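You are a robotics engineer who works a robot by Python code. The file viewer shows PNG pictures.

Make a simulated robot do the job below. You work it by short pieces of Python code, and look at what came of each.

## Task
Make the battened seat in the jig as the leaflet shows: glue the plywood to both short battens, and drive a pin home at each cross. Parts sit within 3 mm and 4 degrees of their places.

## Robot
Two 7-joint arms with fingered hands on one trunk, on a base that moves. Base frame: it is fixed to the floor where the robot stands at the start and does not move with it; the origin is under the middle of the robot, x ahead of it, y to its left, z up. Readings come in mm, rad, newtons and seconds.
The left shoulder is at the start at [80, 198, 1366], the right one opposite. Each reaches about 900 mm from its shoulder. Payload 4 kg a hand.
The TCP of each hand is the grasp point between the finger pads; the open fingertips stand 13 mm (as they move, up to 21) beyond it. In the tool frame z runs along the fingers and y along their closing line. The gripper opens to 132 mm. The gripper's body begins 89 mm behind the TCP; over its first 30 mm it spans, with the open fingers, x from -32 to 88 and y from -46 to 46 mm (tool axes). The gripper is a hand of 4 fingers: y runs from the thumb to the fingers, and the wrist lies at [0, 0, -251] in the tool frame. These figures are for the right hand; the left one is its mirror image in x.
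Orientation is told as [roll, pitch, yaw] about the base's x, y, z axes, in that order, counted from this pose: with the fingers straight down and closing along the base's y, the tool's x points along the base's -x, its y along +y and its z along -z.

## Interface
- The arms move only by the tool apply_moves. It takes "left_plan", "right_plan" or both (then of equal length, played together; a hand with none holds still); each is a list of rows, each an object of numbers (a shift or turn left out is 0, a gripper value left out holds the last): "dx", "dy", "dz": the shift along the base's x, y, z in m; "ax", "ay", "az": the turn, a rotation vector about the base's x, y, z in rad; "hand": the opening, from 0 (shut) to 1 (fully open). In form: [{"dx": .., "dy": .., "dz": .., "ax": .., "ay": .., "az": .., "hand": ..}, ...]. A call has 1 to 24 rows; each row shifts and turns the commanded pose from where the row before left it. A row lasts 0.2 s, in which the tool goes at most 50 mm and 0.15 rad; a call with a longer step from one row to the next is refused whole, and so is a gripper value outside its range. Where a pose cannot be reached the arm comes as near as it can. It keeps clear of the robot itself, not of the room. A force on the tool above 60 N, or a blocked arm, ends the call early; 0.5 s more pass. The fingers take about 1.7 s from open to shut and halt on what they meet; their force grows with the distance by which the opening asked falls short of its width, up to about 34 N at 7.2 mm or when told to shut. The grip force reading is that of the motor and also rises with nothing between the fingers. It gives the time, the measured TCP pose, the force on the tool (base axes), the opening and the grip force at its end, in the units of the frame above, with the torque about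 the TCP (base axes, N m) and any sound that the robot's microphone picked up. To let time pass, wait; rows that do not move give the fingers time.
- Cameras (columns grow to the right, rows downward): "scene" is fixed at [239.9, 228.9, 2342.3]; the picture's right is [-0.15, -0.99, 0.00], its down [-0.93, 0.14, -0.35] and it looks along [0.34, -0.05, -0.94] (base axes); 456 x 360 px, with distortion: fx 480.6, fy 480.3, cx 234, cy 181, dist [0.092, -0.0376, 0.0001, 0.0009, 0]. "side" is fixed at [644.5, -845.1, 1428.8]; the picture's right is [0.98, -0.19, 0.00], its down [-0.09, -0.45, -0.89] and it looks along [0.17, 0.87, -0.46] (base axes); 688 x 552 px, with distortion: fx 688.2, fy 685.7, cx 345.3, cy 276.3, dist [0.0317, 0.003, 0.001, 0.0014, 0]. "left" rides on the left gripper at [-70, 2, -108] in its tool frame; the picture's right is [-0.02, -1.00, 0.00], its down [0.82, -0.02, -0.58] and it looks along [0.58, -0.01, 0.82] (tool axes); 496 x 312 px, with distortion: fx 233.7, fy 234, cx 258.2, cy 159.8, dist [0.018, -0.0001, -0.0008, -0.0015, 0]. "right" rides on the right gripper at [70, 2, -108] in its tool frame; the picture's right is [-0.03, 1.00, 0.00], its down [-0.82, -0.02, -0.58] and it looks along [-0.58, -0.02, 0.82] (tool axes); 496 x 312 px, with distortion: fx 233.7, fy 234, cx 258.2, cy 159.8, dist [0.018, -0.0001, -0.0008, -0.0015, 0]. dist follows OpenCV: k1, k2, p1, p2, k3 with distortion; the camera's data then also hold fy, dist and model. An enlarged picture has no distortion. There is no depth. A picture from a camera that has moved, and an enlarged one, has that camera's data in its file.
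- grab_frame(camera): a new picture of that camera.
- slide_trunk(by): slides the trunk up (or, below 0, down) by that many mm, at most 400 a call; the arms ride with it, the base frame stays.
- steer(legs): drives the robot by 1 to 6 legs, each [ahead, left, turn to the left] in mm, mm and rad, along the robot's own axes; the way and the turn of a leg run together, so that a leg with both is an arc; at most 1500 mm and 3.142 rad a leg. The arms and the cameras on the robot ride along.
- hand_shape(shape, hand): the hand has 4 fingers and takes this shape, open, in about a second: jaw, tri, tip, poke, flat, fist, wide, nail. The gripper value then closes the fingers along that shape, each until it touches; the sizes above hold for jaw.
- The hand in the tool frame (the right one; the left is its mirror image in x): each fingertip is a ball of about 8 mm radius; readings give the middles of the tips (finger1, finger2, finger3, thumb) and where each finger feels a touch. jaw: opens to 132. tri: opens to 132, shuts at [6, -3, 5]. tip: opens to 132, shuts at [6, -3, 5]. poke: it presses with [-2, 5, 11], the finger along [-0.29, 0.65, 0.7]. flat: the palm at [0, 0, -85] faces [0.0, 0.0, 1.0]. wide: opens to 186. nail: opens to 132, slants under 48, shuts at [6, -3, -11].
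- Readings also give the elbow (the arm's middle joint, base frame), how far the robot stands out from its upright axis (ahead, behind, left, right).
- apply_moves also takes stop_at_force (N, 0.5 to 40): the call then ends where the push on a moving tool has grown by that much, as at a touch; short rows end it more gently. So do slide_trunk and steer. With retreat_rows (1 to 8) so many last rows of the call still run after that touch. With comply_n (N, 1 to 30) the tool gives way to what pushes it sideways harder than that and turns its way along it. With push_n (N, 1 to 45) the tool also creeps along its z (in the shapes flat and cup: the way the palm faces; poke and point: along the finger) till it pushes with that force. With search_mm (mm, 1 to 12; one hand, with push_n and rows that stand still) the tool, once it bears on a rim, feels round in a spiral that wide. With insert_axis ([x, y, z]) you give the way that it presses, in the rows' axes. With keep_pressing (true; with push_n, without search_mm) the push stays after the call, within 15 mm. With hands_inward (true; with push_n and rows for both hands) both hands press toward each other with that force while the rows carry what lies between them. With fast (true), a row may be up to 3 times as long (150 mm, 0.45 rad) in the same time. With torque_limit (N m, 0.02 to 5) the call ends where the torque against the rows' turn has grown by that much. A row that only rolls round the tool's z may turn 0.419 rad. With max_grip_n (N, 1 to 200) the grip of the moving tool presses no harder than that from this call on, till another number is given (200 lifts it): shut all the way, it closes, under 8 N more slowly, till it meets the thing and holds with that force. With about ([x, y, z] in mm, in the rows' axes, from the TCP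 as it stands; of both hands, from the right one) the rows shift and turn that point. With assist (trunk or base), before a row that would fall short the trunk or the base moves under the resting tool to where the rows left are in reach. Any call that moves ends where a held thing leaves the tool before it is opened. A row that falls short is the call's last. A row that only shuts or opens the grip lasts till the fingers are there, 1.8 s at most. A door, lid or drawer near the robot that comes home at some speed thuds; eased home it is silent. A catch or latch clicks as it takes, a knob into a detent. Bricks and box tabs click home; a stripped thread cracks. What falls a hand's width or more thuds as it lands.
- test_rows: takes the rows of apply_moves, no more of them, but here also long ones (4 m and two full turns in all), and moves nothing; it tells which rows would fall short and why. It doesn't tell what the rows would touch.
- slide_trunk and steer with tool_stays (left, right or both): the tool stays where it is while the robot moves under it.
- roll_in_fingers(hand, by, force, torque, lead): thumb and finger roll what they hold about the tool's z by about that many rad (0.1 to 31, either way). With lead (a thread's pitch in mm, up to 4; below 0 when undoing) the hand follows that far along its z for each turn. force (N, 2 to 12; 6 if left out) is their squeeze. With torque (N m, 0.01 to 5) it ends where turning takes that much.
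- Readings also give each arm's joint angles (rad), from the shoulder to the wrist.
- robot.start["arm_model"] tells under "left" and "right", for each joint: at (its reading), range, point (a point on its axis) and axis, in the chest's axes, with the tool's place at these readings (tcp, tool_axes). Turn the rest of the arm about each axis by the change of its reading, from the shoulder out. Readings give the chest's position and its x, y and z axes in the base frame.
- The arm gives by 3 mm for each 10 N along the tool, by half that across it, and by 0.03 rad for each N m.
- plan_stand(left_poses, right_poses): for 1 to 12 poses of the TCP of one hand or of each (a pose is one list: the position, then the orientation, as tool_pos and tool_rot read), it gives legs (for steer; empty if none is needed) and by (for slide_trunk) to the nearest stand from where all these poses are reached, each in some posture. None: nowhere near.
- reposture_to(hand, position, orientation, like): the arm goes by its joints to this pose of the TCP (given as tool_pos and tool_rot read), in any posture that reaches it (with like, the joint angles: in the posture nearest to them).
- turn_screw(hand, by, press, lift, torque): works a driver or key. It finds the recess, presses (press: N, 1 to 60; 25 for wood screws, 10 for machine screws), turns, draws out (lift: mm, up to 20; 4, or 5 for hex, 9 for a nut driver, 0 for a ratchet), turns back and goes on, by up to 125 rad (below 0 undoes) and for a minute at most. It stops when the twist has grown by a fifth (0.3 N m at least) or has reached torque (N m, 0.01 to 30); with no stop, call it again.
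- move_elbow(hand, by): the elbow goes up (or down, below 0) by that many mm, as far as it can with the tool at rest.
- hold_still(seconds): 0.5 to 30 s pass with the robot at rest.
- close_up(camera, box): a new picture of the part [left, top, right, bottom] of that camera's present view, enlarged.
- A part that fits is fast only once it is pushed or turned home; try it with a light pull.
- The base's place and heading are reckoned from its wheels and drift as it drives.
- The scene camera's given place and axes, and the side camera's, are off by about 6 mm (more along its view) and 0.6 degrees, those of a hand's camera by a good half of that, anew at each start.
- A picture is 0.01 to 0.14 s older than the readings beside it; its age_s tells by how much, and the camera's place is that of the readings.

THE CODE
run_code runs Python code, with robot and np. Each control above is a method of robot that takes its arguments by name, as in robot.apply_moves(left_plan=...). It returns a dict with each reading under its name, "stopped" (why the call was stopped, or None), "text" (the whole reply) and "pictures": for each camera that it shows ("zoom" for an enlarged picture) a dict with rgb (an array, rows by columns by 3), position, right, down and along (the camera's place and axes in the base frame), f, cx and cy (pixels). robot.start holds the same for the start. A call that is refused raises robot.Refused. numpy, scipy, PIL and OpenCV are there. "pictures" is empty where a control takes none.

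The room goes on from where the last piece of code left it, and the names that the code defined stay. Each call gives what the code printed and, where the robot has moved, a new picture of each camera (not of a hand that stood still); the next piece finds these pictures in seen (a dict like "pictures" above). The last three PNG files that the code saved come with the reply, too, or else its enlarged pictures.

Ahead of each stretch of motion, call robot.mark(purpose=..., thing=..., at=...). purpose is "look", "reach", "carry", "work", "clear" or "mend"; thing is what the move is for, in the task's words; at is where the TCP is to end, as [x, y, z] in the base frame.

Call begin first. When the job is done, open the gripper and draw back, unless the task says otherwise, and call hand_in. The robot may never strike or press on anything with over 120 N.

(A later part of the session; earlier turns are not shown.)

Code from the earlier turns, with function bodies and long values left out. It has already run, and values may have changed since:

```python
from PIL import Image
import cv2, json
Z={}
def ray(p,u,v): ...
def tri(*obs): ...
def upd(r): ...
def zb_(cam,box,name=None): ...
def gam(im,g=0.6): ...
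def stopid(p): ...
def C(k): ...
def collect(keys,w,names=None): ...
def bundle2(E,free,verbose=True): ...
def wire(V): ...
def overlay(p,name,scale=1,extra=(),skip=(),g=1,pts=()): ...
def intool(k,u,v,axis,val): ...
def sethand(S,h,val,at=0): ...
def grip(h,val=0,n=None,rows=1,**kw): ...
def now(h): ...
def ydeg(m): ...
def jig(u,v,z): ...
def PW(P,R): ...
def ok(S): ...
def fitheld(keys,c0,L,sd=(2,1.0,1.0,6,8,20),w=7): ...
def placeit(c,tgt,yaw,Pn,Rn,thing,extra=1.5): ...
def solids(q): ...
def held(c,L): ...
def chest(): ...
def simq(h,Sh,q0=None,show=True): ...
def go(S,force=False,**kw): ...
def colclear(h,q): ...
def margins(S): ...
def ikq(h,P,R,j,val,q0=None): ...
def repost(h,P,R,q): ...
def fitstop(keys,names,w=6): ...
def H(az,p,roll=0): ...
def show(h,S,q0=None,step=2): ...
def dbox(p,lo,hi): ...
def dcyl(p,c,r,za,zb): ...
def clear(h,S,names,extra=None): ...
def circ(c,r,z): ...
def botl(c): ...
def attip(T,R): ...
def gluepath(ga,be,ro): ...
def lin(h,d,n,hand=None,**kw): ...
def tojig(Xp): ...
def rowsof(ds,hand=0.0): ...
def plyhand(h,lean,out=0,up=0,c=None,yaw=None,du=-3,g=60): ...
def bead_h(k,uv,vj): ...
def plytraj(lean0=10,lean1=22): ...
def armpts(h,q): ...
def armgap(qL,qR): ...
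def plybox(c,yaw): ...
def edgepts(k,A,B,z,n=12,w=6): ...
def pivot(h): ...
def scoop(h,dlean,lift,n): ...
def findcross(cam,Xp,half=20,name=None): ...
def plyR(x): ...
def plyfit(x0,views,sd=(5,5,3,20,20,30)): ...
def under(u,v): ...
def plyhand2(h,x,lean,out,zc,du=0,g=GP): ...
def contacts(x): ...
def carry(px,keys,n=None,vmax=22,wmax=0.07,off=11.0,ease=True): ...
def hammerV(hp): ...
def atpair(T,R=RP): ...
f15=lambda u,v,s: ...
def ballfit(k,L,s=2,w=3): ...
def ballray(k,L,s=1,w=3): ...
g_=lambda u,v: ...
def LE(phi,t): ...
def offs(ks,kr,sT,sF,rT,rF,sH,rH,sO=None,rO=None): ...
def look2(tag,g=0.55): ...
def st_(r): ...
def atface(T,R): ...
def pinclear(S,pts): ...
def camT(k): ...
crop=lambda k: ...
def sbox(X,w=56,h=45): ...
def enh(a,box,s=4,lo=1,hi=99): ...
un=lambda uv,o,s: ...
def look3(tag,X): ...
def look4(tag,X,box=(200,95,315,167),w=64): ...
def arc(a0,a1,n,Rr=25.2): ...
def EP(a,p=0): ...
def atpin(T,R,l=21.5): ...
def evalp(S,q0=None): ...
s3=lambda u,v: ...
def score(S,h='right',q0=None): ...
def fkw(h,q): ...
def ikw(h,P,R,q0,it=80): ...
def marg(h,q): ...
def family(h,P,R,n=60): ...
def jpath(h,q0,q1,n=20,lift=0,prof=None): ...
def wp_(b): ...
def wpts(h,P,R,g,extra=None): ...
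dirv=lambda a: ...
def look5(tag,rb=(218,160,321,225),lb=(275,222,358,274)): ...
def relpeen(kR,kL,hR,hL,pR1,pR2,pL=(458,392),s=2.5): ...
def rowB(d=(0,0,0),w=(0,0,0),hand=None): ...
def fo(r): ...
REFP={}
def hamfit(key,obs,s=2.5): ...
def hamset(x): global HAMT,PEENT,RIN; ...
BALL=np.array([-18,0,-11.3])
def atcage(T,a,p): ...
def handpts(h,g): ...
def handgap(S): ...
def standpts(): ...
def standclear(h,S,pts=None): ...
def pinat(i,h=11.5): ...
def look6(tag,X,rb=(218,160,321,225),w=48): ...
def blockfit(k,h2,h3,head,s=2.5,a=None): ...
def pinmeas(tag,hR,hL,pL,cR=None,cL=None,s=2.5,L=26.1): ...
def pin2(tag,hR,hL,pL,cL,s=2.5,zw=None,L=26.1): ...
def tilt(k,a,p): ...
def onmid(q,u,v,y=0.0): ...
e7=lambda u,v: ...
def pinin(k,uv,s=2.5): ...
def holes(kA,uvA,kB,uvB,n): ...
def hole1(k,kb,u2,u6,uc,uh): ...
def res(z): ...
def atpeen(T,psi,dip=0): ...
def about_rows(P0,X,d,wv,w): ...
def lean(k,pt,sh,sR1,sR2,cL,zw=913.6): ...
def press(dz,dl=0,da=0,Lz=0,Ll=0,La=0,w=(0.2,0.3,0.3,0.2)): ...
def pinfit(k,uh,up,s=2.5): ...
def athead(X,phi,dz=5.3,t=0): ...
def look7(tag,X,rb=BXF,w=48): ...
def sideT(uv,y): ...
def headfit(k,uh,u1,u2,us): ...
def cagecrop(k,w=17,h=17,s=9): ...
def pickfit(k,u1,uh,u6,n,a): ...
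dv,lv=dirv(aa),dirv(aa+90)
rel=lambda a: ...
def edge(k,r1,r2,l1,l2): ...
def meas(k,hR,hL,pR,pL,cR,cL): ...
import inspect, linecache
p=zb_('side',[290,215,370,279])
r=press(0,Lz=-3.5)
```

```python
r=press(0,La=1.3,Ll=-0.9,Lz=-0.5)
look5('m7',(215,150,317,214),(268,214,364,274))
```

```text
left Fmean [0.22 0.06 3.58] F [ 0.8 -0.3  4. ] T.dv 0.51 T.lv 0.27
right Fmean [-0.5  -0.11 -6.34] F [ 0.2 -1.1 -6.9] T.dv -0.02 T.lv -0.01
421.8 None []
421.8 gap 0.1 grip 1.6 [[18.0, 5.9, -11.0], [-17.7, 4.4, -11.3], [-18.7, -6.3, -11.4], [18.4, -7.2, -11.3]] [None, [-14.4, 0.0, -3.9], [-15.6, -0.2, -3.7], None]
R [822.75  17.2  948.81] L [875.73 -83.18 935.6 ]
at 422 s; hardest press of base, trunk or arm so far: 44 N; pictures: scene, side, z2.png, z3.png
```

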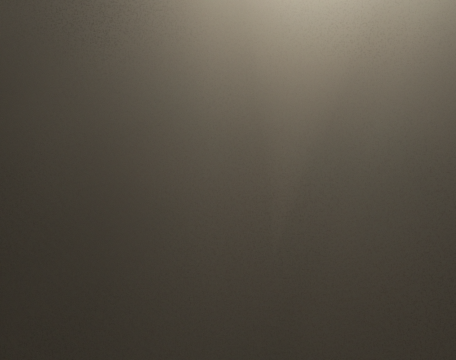

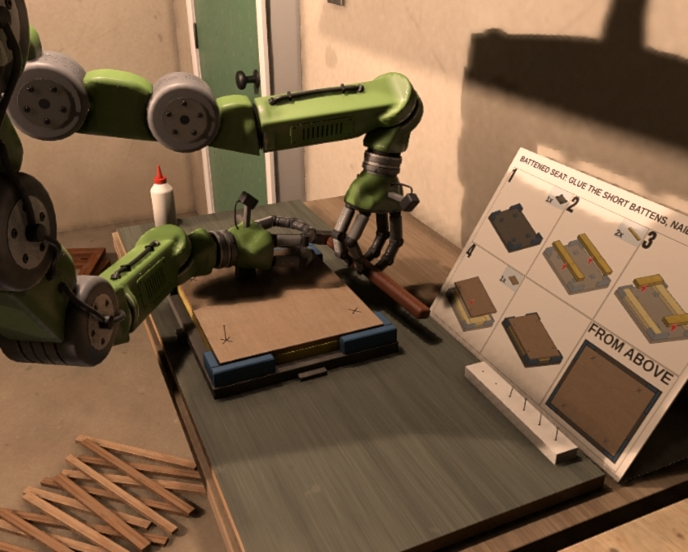

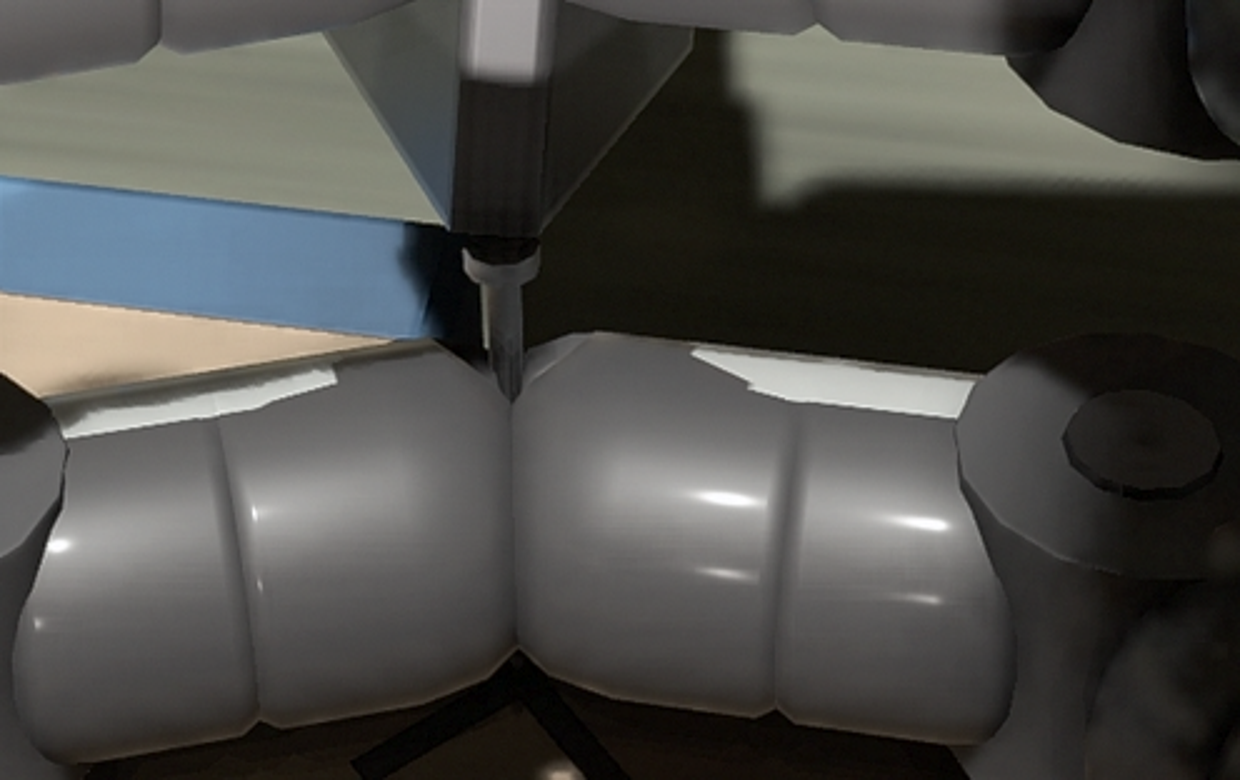

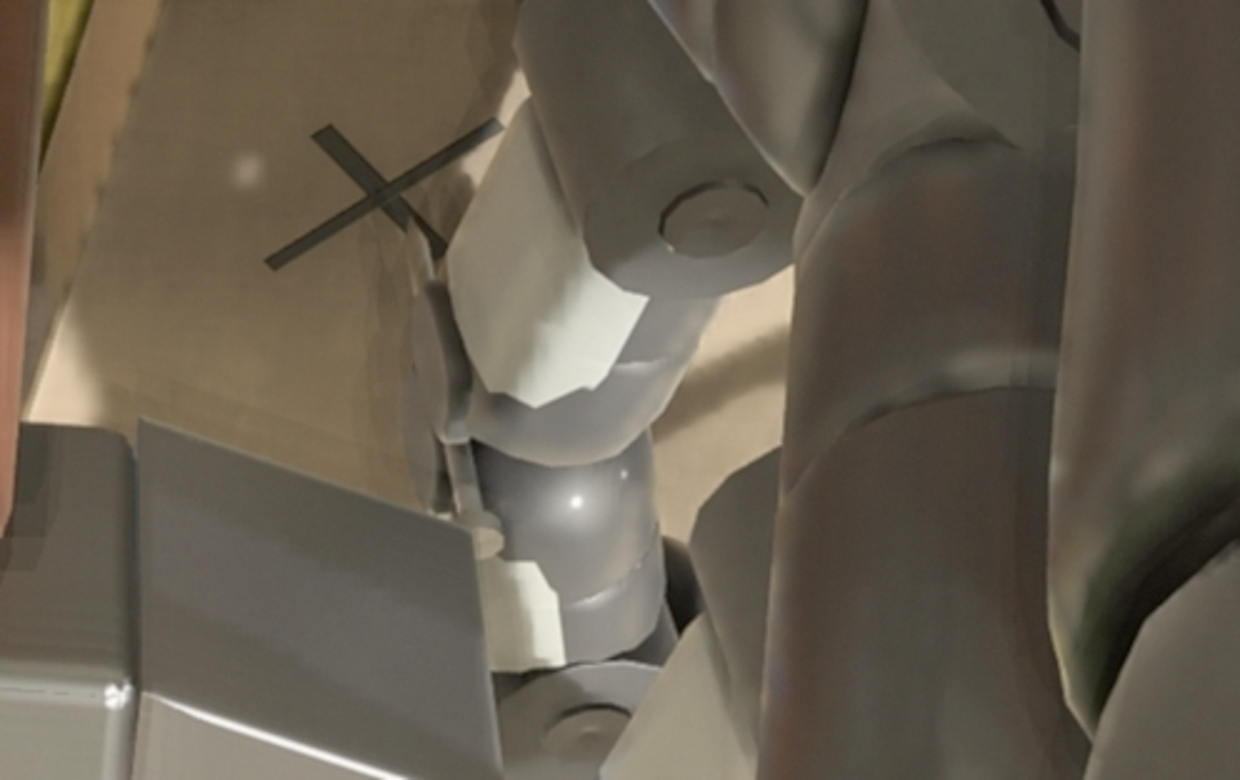

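```python
def pin3(k,hR,hL,pL,cR,cL,sR=None):
    qr,ql=C('R'+k),dict(C('L'+k));P,R=qr['toolf'];bc=P+R@BALL
    cx,e3=tri((qr,*f15(*cR,2.5)),(ql,*f15(*cL,2.5)));hd,e1=tri((qr,*f15(*hR,2.5)),(ql,*f15(*hL,2.5)))
    o,d=ray(ql,*f15(*pL,2.5))
    rel=lambda a:np.round([a@dv,a@lv,a[2]],2)
    print('errs',e1,e3,'cross',np.round(cx,1),'head-balls',rel(hd-bc),'head-cross',rel(hd-cx))
    b=d@(o-hd);t=-b+np.sqrt(max(0,b*b-((o-hd)@(o-hd)-26.1**2)));pt=o+d*t
    print(' by length: point-cross',rel(pt-cx),'head-point',rel(hd-pt))
    if sR is not None:
        o1,d1=ray(qr,*f15(*hR,2.5));o1,d2=ray(qr,*f15(*sR,2.5));n=np.cross(d1,d2);pt2=o+d*(n@(o1-o))/(n@d)
        print(' by shank: point-cross',rel(pt2-cx),'head-point',rel(hd-pt2))
    return hd,pt,cx
pin3('m7',(501,243),(481,538),(407,218),(518,676),(385,194),(510,398))
pin3('m6',(496,248),(472,534),(394,216),(517,675),(371,189),(508,398))
Z['Lp']=zb_('left',[286,230,326,256]);Image.fromarray(gam(Z['Lp']['rgb'],0.65)).resize((1240,806),Image.BICUBIC).save('z1.png')
```

```text
errs [1.2, 1.2] [1.2, 1.2] cross [813.9  15.6 913.7] head-balls [ 8.45 -0.05  8.76] head-cross [ 3.76  0.04 27.59]
 by length: point-cross [-1.4  -1.01  2.02] head-point [ 5.16  1.05 25.56]
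 by shank: point-cross [-1.89  0.21  1.1 ] head-point [ 5.65 -0.17 26.48]
errs [1.0, 1.0] [0.9, 0.9] cross [814.7  16.  912.8] head-balls [9.01 0.31 8.11] head-cross [ 3.38  0.17 27.82]
 by length: point-cross [-1.36 -0.5   2.16] head-point [ 4.74  0.68 25.66]
 by shank: point-cross [-1.48 -0.2   1.93] head-point [ 4.86  0.37 25.89]
at 422 s; hardest press of base, trunk or arm so far: 44 N; pictures: z1.png
```

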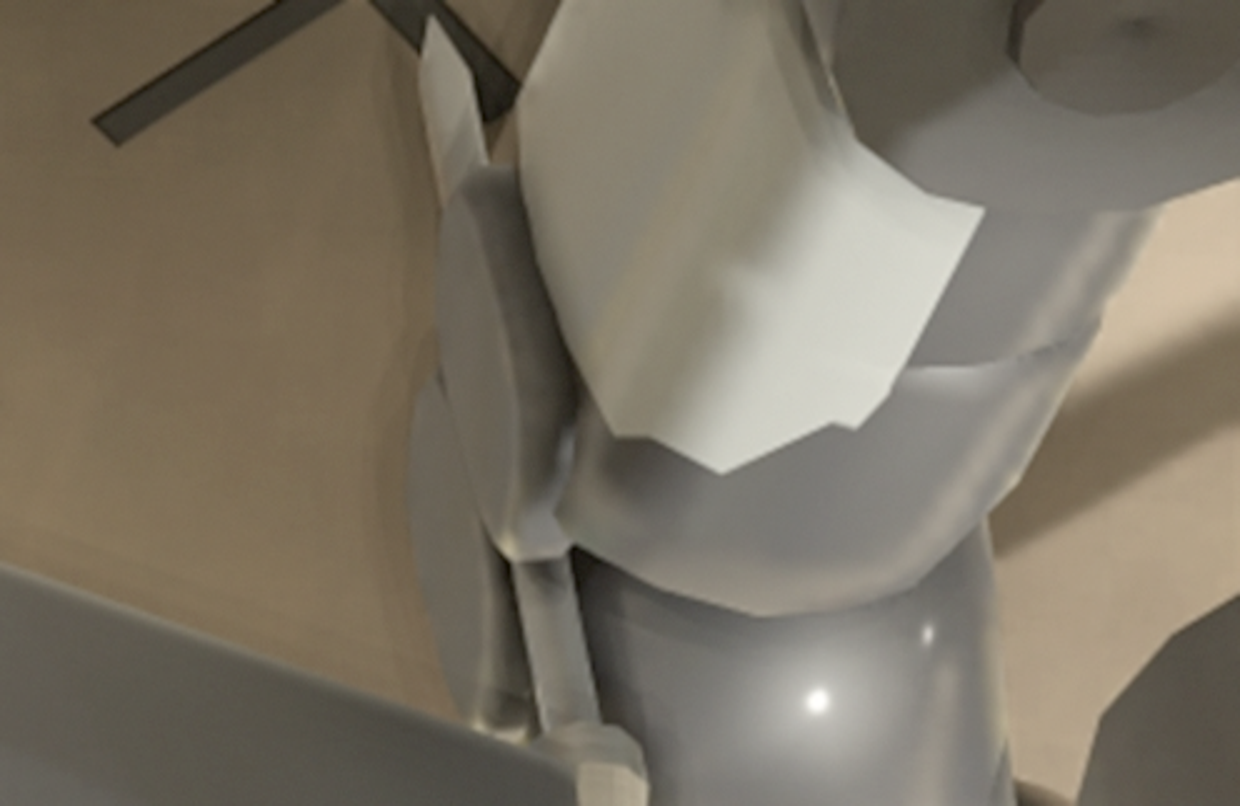

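```python
lean('m7',(407,218),(468,480),(502,285),(510,398),(385,194))
edge('m7',(497,233),(507,40),(473,530),(500,778))
lean('m5',(378,190),(440,470),(496,297),(506,398),(354,165))
edge('m5',(486,243),(492,40),(452,503),(487,778))
Z['Lh']=zb_('left',[258,236,378,312]);Image.fromarray(gam(Z['Lh']['rgb'],0.65)).resize((1240,785),Image.BICUBIC).save('z1.png')
print(Z['Lh']['rgb'].shape, Z['Lm7']['rgb'].shape)
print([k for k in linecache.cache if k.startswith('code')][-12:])
```

```text
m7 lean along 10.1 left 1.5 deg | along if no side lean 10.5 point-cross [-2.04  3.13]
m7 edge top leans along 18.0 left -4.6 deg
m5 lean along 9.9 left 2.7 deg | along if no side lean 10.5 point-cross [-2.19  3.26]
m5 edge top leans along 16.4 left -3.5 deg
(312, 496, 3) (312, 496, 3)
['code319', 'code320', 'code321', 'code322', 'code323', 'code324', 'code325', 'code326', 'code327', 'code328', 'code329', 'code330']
at 422 s; hardest press of base, trunk or arm so far: 44 N; pictures: z1.png
```

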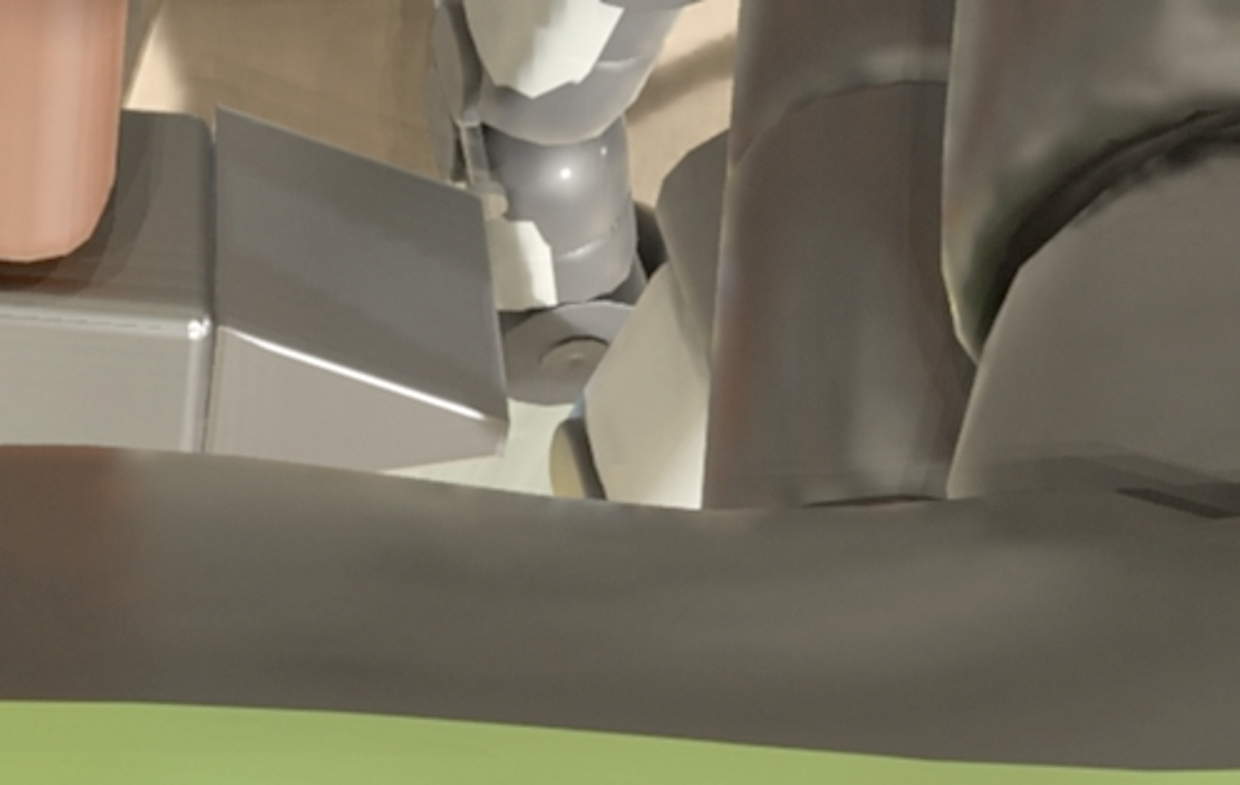

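```python
ks=[k for k in Z if k[0]=='R']
for k in ks:
    p=Z[k]
    if 'tool' in p: print(k,np.round(p['tool'][0],0),round(p['f']),round(p['cx']),round(p['cy']),end=' | ')
```

```text
R1 [ 677. -183.  986.] 234 258 160 | R2 [ 677. -183.  986.] 469 392 317 | R3 [ 677. -183.  986.] 723 365 30 | R4 [ 725. -501.  990.] 581 194 0 | R5 [ 725. -501.  990.] 460 -3 272 | R6 [ 725. -501.  990.] 234 258 160 | R7 [ 725. -501.  990.] 529 243 157 | R8 [ 725. -501.  990.] 1398 347 -209 | R9 [ 725. -501.  990.] 1398 -70 -180 | R10 [ 724. -502.  991.] 616 -171 414 | R11 [ 724. -502.  991.] 616 -171 414 | R12 [ 725. -501.  990.] 234 258 160 | R13 [ 726. -497.  902.] 234 258 160 | R14 [ 726. -497.  902.] 258 279 174 | R15 [ 774. -325.  964.] 234 258 160 | R16 [797. -86. 946.] 814 415 -174 | R17 [ 849. -346.  946.] 234 258 160 | R18 [ 872. -342.  936.] 234 258 160 | R19 [ 915. -323.  921.] 814 248 345 | R20 [ 914. -324.  901.] 914 248 350 | R21 [ 915. -324.  945.] 1398 258 387 | R22 [ 915. -324.  945.] 739 250 484 | R23 [ 915. -337.  900.] 1398 258 387 | R24 [ 915. -337.  901.] 1398 258 387 | R25 [ 916. -334.  906.] 1398 258 387 | R26 [ 916. -334.  906.] 1398 258 387 | R27 [ 916. -334.  906.] 1398 258 488 | R28 [ 917. -348.  900.] 1398 258 387 | Ra1 [ 916. -348.  900.] 1398 258 387 | Rb1 [ 916. -348.  900.] 1398 258 387 | Rb2 [ 916. -348.  900.] 1398 258 387 | Rb3 [ 916. -348.  901.] 1398 258 387 | Rc1 [ 916. -359.  910.] 1398 258 387 | Rd1 [ 916. -351.  902.] 1398 258 387 | Rd2 [ 916. -341.  902.] 1398 258 387 | Rd3 [ 917. -341.  907.] 1398 258 387 | Rd4 [ 917. -341.  902.] 1398 258 387 | Rd5 [ 916. -341.  907.] 1398 258 387 | Re0 [ 916. -341.  907.] 1398 258 387 | Re1 [ 622. -176.  960.] 890 222 37 | Re2 [ 622. -176.  960.] 1302 240 -57 | Re3 [ 622. -176.  960.] 1160 189 444 | Rf1 [ 908.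 -384.  916.] 829 241 141 | Rf2 [ 925. -394.  909.] 1122 194 -1 | Rf3 [ 926. -393.  911.] 1122 194 -1 | Rg1 [ 918. -361.  912.] 829 220 88 | Rg2 [ 930. -363.  905.] 829 220 88 | Rh1 [822.  19. 948.] 1138 210 48 | Ri1 [824.  13. 936.] 1138 210 48 | Rj1 [816.  55. 927.] 1009 250 172 | Rk1 [ 906. -344.  905.] 1138 244 315 | Rk2 [ 904. -342.  894.] 1138 244 315 | Rk3 [ 906. -343.  896.] 1138 244 315 | Rk4 [ 904. -342.  897.] 1138 244 315 | Rk5 [ 905. -344.  901.] 1138 244 315 | Rk6 [ 905. -342.  893.] 1138 244 315 | Rk7 [ 905. -341.  894.] 1138 244 315 | Rk8 [ 617. -195.  913.] 1403 243 310 | Rk9 [ 618. -193.  911.] 1013 244 224 | Rk10 [ 617. -191.  922.] 1013 244 224 | Rk11 [ 618. -194.  912.] 1403 243 310 | Rk12 [ 617. -194.  910.] 1013 244 224 | Rk13 [ 617. -190.  920.] 1013 244 224 | Rk14 [ 617. -190.  919.] 1013 244 224 | Rk15 [ 617. -190.  919.] 1013 244 224 | Rk16 [ 617. -226.  913.] 1401 243 -1 | Rk17 [ 616. -228.  910.] 1401 243 -1 | Rk18 [ 616. -229.  921.] 1401 243 -1 | Rk19 [ 616. -230.  921.] 1401 243 -1 | Re4 [ 620. -180.  952.] 1122 194 -1 | Re6 [ 621. -179.  948.] 1122 194 -1 | Re7 [ 621. -179.  948.] 1209 223 155 | Re8 [ 621. -179.  948.] 1209 223 103 | Re9 [ 620. -179.  947.] 1209 223 103 | Re10 [ 620. -179.  947.] 1209 223 103 | Re11 [ 620. -178.  947.] 1209 223 103 | Re12 [ 619. -179.  948.] 1209 223 103 | Re13 [ 619. -179.  948.] 1209 223 103 | Re14 [ 619. -178.  948.] 1209 223 103 | Re15 [ 619. -178.  946.] 1209 223 103 | Re16 [ 620. -178.  946.] 1209 223 103 | Re17 [ 620. -178.  944.] 1209 223 103 | Re18 [ 620. -179.  943.] 1209 223 103 | Re19 [ 620. -179.  943.] 1209 223 103 | Re20 [ 620. -179.  943.] 1209 223 103 | Re21 [ 618. -179.  946.] 1209 223 103 | Rf4 [ 926. -393.  928.] 1122 194 -1 | Rf5 [822.  19. 957.] 967 220 42 | Rf6 [826.  19. 949.] 1209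 223 103 | Rf6b [826.  19. 949.] 1398 240 -90 | Rf7 [822.  16. 949.] 1209 223 77 | Rf8 [826.  19. 948.] 1138 210 48 | Rf9 [824.  19. 947.] 1138 210 48 | Rf10 [824.  19. 945.] 1138 210 48 | Rf11 [821.  18. 934.] 1138 210 48 | Rf11b [821.  18. 934.] 1397 234 -1 | Rf12 [821.  17. 935.] 1138 210 48 | Rf13 [826.  17. 937.] 1138 210 48 | Rg1b [ 918. -361.  912.] 851 -364 360 | Rg2b [ 930. -363.  905.] 852 -364 271 | Rg3 [ 929. -364.  902.] 829 220 88 | Rg3b [ 929. -364.  902.] 852 -364 271 | Rg4 [ 929. -364.  902.] 829 220 88 | Rg5 [ 925. -362.  911.] 1122 194 -1 | Rg5b [ 925. -362.  911.] 1222 -734 258 | Rg6 [ 924. -362.  911.] 1122 194 -1 | Rg7 [824.  19. 956.] 967 220 42 | Rg8 [822.  18. 947.] 1138 210 48 | Rh0 [822.  18. 947.] 1138 210 48 | Rh2 [822.  18. 948.] 1138 210 48 | Rh3 [823.  17. 948.] 1138 210 48 | Rh3b [823.  17. 948.] 2607 261 -25 | Rh4 [822.  17. 949.] 1138 210 48 | Rh5 [822.  17. 946.] 1138 210 48 | Rh6 [822.  17. 946.] 1138 210 48 | Rh7 [822.  19. 946.] 1138 210 48 | Rh8 [822.  17. 945.] 1138 210 48 | Rh9 [822.  16. 944.] 1138 210 48 | Ri0 [823.  15. 943.] 1138 210 48 | Ri1b [824.  13. 936.] 774 258 99 | Rj0 [800.  10. 959.] 829 241 106 | Rj2 [814.  54. 912.] 1138 210 48 | Rj3 [814.  54. 912.] 1138 210 48 | Rj4 [814.  52. 926.] 1138 210 48 | Rj5 [ 925. -365.  924.] 829 220 35 | Rj5b [ 925. -365.  924.] 850 -363 180 | Rj6 [ 927. -362.  920.] 1520 249 -53 | Rj6b [ 927. -362.  920.] 850 -363 180 | Rj7 [ 927. -362.  917.] 1520 249 -53 | Rj7b [ 927. -362.  917.] 850 -363 180 | Rj7c [ 927. -362.  917.] 3646 235 -549 | Rj8 [ 927. -363.  916.] 1403 249 -26 | Rj8b [ 927. -363.  916.] 850 -363 180 | Rj8c [ 927. -363.  916.] 3646 235 -549 | Rj9 [ 927. -363.  914.] 1403 249 -26 | Rj9c [ 927. -363.  914.] 3646 235 -549 | Rk0 [ 927. -363.  913.] 829 220 35 | Rk1b [ 906.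 -344.  905.] 1028 21 695 | Rk2b [ 904. -342.  894.] 1028 21 695 | Rk3b [ 906. -343.  896.] 1028 21 695 | Rk6b [ 905. -342.  893.] 1028 21 695 | Rl0 [ 927. -364.  924.] 829 220 -1 | Rl0b [ 927. -364.  924.] 850 -363 180 | Rl1 [ 928. -366.  910.] 1138 210 -1 | Rl1b [ 928. -366.  910.] 851 -364 216 | Rl2 [ 928. -366.  910.] 1138 210 48 | Rl3 [ 927. -365.  929.] 1138 210 -1 | Rl4 [822.  16. 951.] 967 220 42 | Rl5 [825.  18. 949.] 1138 210 48 | Rl6 [821.  17. 947.] 1138 210 48 | Rl7 [821.  17. 947.] 1138 210 48 | Rl8 [823.  18. 946.] 1138 210 48 | Rl9 [821.  16. 946.] 1138 210 48 | Rm0 [822.  17. 947.] 1138 210 48 | Rm1 [822.  17. 947.] 1138 210 48 | Rm2 [822.  17. 948.] 1138 210 48 | Rm3 [822.  17. 948.] 1138 210 48 | Rm4 [822.  17. 948.] 1138 210 48 | Rm5 [822.  17. 948.] 1138 210 48 | Rt [822.  17. 948.] 961 240 278 | Rm6 [822.  17. 948.] 1138 210 48 | Rm7 [822.  17. 948.] 1138 210 48 |
at 422 s; hardest press of base, trunk or arm so far: 44 N; pictures: none, as the robot has not moved
```

```python
from PIL import ImageDraw
def canon(k,f=3200,c=(0.012,0.085),W=300,Hh=390):
    p=Z[k];s=f/p['f']
    M=np.array([[s,0,W/2-s*p['cx']-f*c[0]],[0,s*p['f']/p.get('fy',p['f']),Hh/2-s*p['f']/p.get('fy',p['f'])*p['cy']-f*c[1]]])
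    im=Image.fromarray(cv2.warpAffine(gam(p['rgb'],0.75),M,(W,Hh),flags=cv2.INTER_CUBIC));d=ImageDraw.Draw(im);d.text((4,4),k,fill=(255,255,0))
    for y in range(0,Hh,50): d.line([(0,y),(12,y)],fill=(255,0,0))
    return np.array(im)
def sheet(ks,name,n=4,**kw):
    ims=[canon(k,**kw) for k in ks]
    while len(ims)%n: ims.append(np.zeros_like(ims[0]))
    Image.fromarray(np.vstack([np.hstack(ims[i:i+n]) for i in range(0,len(ims),n)])).save(name)
sheet(['Re4','Re8','Re10','Re12','Re14','Re15','Re17','Re20'],'z1.png',c=(-0.006,0.05))
sheet(['Rl3','Rl4','Rl5','Rl6','Rl7','Rl8','Rl9','Rm0'],'z2.png',c=(-0.006,0.05))
sheet(['Rm1','Rm2','Rm6','Rm7','Rf8','Rf10','Rh2','Rh5'],'z3.png',c=(-0.006,0.05))
```

```text
at 422 s; hardest press of base, trunk or arm so far: 44 N; pictures: z1.png, z2.png, z3.png
```

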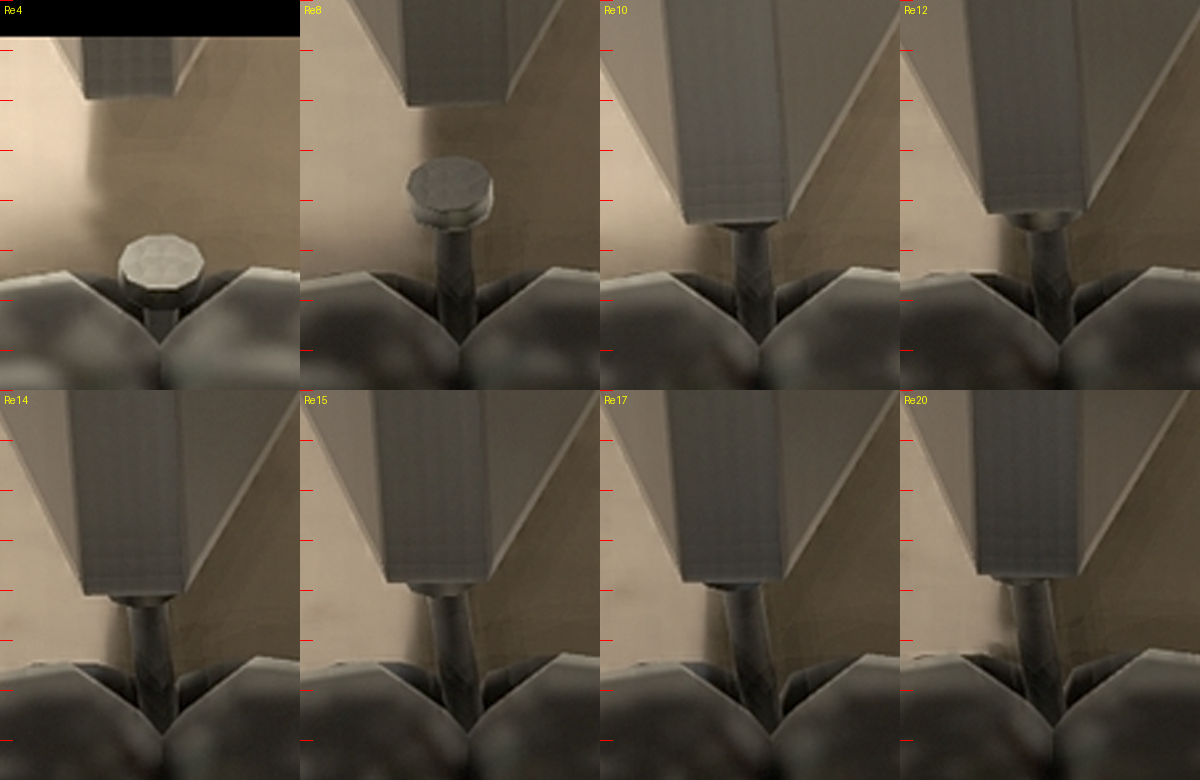

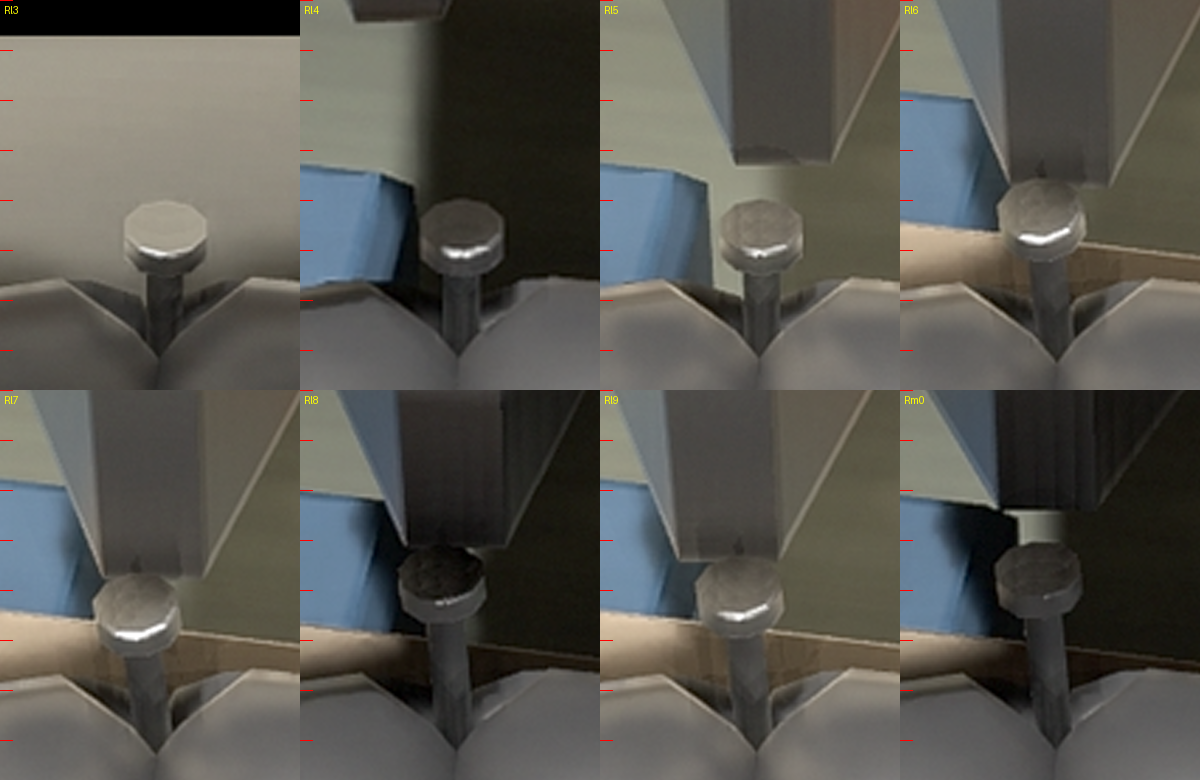

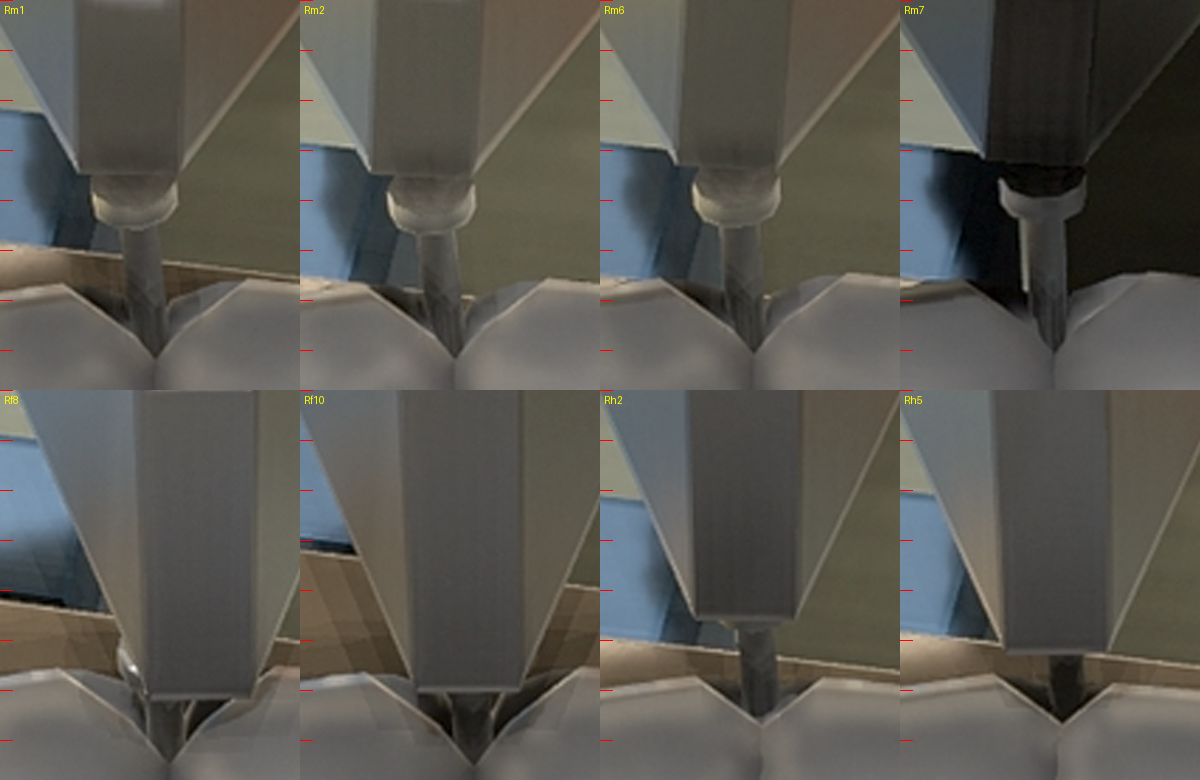

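```python
for k in ['Re8','Re10','Re14','Rh2','Rl5','Rl8','Rm0','Rm7']:
    P,R=Z[k]['tool'];print(k,np.round(P,1),'pitch %.1f'%np.degrees(np.arcsin(-R[2,2])),'roll %.1f'%np.degrees(np.arcsin(R[2,1])),Z[k]['tips'].tolist())
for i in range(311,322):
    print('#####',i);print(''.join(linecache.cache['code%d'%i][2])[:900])
```

```text
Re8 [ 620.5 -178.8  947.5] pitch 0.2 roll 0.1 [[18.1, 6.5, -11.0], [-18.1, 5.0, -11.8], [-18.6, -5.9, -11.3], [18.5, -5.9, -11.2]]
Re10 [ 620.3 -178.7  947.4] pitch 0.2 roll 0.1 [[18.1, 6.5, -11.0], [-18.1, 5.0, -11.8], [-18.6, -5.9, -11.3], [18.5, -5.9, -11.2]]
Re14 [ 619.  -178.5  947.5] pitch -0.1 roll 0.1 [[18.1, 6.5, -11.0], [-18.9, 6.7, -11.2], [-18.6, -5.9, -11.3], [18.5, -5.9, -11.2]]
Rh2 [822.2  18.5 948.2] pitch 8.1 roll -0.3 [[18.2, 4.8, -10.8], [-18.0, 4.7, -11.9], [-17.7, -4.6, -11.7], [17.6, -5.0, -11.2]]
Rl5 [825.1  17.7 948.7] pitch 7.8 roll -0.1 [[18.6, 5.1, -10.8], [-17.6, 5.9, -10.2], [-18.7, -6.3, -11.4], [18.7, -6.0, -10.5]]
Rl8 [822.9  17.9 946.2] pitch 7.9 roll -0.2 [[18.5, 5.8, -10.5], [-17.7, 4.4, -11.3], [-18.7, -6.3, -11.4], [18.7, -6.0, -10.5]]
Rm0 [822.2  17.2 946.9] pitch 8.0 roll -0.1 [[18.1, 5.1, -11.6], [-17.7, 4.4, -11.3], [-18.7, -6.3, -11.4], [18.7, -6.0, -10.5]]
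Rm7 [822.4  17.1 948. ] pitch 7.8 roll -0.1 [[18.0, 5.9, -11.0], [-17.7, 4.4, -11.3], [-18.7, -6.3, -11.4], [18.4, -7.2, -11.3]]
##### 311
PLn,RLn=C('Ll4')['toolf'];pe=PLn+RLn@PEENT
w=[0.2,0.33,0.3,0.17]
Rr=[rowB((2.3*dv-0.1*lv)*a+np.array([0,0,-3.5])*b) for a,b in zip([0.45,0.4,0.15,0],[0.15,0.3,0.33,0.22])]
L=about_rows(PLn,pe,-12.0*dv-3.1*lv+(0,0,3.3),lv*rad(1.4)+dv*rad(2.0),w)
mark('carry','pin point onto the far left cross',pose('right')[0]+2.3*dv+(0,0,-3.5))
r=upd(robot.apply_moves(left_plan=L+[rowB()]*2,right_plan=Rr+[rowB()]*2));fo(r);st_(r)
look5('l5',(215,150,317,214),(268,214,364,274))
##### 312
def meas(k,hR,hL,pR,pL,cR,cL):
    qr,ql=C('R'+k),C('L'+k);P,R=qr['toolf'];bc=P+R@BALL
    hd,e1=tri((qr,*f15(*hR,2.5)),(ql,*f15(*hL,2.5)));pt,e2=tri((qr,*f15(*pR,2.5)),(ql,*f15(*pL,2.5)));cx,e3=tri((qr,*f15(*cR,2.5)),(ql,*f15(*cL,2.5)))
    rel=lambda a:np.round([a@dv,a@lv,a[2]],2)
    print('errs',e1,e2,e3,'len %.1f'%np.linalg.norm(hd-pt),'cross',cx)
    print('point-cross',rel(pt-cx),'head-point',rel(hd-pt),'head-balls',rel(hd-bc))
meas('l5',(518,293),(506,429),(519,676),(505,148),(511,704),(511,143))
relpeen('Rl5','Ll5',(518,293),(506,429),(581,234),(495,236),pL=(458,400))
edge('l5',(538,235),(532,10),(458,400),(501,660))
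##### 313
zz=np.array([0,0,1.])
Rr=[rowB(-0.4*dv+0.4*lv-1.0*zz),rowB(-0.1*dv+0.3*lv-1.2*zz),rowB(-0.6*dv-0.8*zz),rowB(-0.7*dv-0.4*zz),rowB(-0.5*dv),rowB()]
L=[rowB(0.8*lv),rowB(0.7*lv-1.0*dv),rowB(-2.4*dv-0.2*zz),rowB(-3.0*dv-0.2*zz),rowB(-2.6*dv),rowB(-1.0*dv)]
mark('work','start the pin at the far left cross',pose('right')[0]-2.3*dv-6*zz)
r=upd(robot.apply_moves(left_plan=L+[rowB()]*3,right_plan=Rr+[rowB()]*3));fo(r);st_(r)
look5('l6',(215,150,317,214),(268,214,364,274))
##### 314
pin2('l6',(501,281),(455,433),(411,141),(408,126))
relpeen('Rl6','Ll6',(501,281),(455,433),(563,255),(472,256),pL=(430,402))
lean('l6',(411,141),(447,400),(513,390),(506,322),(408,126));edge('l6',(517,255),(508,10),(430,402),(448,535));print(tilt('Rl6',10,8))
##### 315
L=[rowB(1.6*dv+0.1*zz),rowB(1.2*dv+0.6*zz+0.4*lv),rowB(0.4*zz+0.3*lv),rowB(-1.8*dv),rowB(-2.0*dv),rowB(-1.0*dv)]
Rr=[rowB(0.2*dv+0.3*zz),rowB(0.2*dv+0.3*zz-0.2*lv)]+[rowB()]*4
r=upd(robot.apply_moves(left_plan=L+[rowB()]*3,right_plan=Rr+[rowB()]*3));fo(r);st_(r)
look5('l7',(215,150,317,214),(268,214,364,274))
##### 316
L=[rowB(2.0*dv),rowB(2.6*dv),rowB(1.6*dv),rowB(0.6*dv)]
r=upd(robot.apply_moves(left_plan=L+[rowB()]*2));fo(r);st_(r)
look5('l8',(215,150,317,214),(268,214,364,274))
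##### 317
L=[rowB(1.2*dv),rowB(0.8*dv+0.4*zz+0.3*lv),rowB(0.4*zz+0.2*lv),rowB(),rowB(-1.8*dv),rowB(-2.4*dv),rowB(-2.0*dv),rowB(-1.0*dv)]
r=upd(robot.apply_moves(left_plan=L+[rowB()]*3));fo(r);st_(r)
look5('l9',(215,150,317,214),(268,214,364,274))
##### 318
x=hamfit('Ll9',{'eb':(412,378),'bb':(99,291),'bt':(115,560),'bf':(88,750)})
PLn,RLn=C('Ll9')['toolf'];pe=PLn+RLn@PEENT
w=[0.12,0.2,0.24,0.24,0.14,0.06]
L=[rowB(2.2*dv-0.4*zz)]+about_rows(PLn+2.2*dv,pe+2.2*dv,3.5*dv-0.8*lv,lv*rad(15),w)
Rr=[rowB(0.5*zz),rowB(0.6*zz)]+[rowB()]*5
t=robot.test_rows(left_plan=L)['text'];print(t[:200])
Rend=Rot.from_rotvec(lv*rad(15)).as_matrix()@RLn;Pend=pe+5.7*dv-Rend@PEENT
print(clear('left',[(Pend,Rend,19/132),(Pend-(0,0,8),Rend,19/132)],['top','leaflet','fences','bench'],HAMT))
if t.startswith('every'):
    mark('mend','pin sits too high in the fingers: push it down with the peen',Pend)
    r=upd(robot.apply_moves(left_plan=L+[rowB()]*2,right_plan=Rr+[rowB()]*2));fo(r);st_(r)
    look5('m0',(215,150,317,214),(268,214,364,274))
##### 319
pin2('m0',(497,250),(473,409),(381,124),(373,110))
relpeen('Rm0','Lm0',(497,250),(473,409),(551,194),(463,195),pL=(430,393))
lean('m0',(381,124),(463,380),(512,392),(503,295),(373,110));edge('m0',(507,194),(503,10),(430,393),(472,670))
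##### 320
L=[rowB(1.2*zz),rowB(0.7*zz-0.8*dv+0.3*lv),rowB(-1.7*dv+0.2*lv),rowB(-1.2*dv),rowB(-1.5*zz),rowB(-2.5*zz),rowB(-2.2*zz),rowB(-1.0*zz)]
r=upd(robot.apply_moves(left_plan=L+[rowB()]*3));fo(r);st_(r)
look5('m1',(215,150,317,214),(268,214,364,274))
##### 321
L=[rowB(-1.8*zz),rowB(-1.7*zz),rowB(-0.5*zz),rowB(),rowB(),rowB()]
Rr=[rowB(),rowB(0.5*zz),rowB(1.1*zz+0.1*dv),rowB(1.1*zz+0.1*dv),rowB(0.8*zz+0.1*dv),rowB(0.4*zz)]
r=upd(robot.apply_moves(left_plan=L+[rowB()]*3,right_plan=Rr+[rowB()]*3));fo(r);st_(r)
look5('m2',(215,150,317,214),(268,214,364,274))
at 422 s; hardest press of base, trunk or arm so far: 44 N; pictures: none, as the robot has not moved
```

```python
def sheetL(ks,name,n=3,f=2100,c=(0.235,0.42),W=410,Hh=460):
    sheet(ks,name,n=n,f=f,c=c,W=W,Hh=Hh)
print([(k,round(Z[k]['f']),round(Z[k]['cx']),round(Z[k]['cy'])) for k in Z if k[:2] in('Le','Ll','Lm','Lh')])
sheetL(['Le8','Le10','Le14','Le17','Lh2','Lh5'],'z1.png')
sheetL(['Ll5','Ll6','Ll7','Ll8','Ll9','Lm0'],'z2.png')
```

```text
[('Lh1', 1211, -51, -279), ('Le1', 892, -44, -153), ('Le4', 1400, -101, -370), ('Le5', 1400, -101, -228), ('Le6', 1211, -51, -248), ('Le8', 1211, -51, -248), ('Le9', 1211, -51, -248), ('Le10', 1211, -51, -274), ('Le11', 1211, -51, -299), ('Le12', 1211, -51, -325), ('Le13', 1211, -51, -361), ('Le14', 1211, -51, -361), ('Le15', 1211, -51, -361), ('Le16', 1211, -51, -361), ('Le17', 1211, -51, -361), ('Le18', 1211, -51, -361), ('Le19', 1211, -51, -361), ('Le20', 1211, -51, -320), ('Le21', 1211, -51, -284), ('Lh0', 1211, -51, -279), ('Lh2', 1211, -51, -279), ('Lh3', 1211, -51, -279), ('Lh3b', 2034, -138, -575), ('Lh4', 1211, -51, -279), ('Lh5', 1211, -51, -279), ('Lh6', 1211, -51, -279), ('Lh7', 1211, -51, -279), ('Lh8', 1211, -51, -279), ('Lh9', 1211, -51, -279), ('Ll4', 1002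, 1, -223), ('Ll5', 1211, -51, -279), ('Ll6', 1211, -51, -279), ('Ll7', 1211, -51, -279), ('Ll8', 1211, -51, -279), ('Ll9', 1211, -51, -279), ('Lm0', 1211, -51, -279), ('Lm1', 1211, -51, -279), ('Lm2', 1211, -51, -279), ('Lm3', 1211, -51, -279), ('Lm4', 1211, -51, -279), ('Lm5', 1211, -51, -279), ('Lm6', 1211, -51, -279), ('Lm7', 1211, -51, -279), ('Lh', 967, 1, -314)]
at 422 s; hardest press of base, trunk or arm so far: 44 N; pictures: z1.png, z2.png
```

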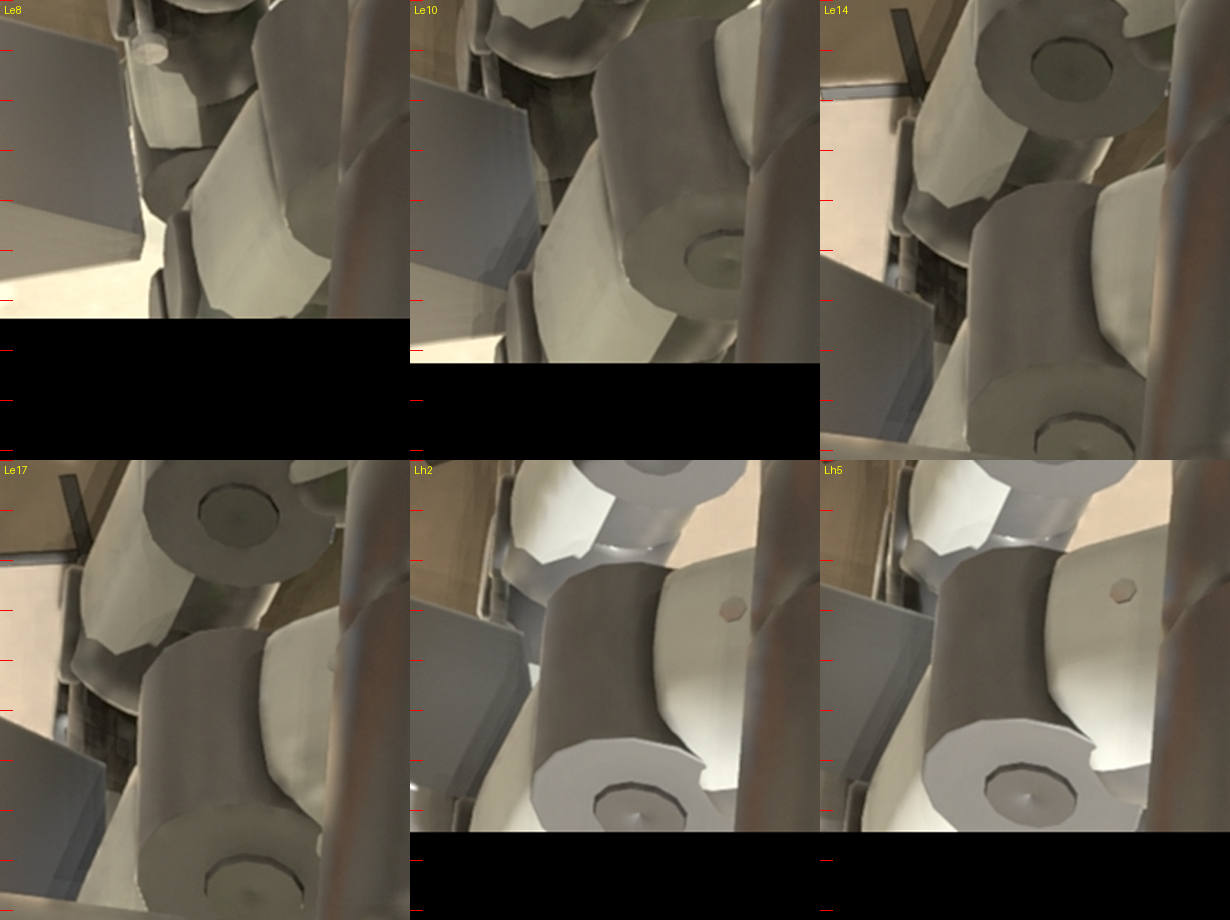

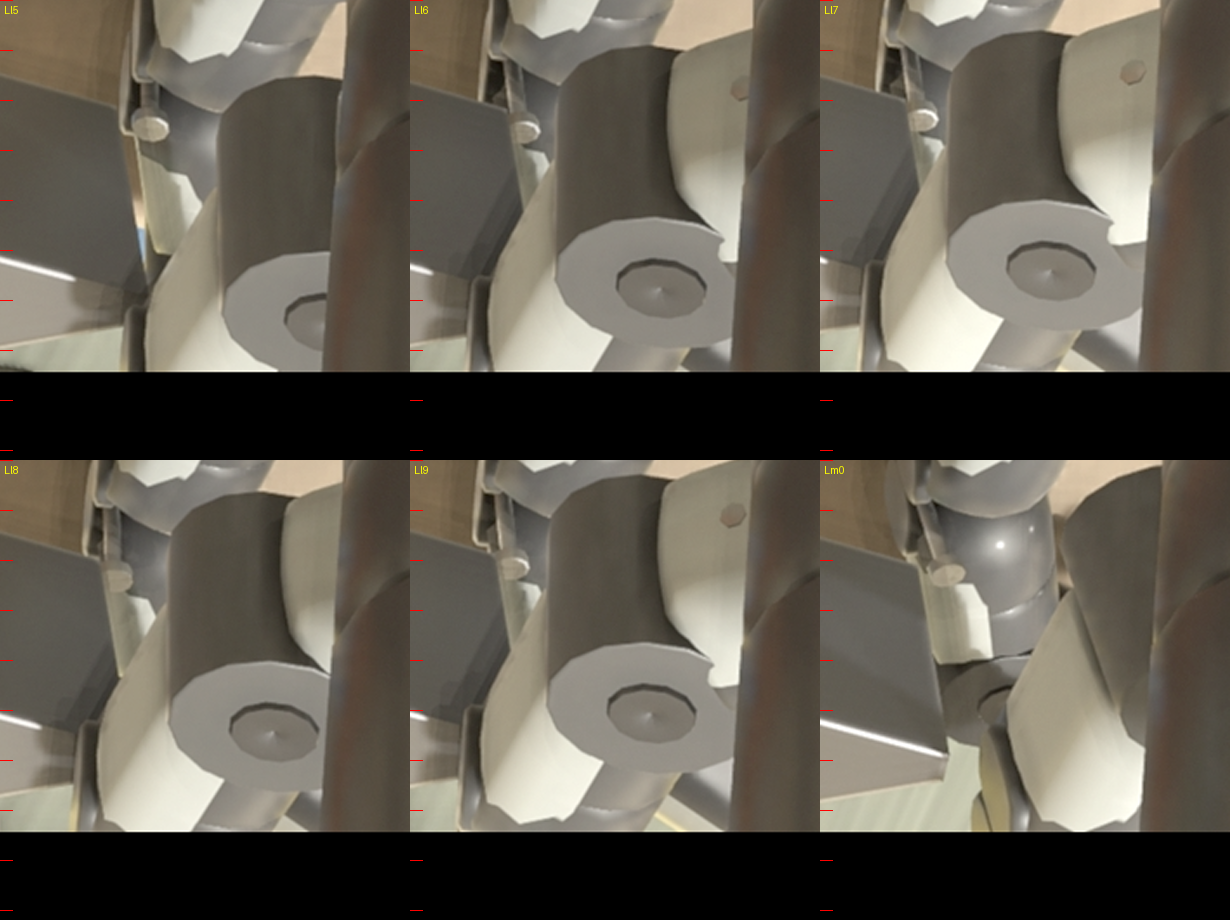

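```python
for k in ['Re17','Re20','Rh5','Rh8','Rh9','Ri0']:
    P,R=Z[k]['tool'];print(k,np.round(P,1),'pitch %.1f'%np.degrees(np.arcsin(-R[2,2])),'roll %.1f'%np.degrees(np.arcsin(R[2,1])))
p=zb_('side',[150,180,350,340]);Image.fromarray(gam(p['rgb'],0.7)).resize((1240,995),Image.BICUBIC).save('z3.png');Z['Sm7']=p
```

```text
Re17 [ 619.8 -177.7  944.5] pitch -0.7 roll -0.0
Re20 [ 620.2 -178.9  943.2] pitch -0.1 roll 0.1
Rh5 [822.   17.  946.4] pitch 8.1 roll -0.3
Rh8 [822.2  17.3 945.3] pitch 7.6 roll -0.7
Rh9 [822.2  16.2 944.1] pitch 7.0 roll -0.9
Ri0 [823.   15.4 942.9] pitch 7.1 roll -1.0
at 422 s; hardest press of base, trunk or arm so far: 44 N; pictures: z3.png
```

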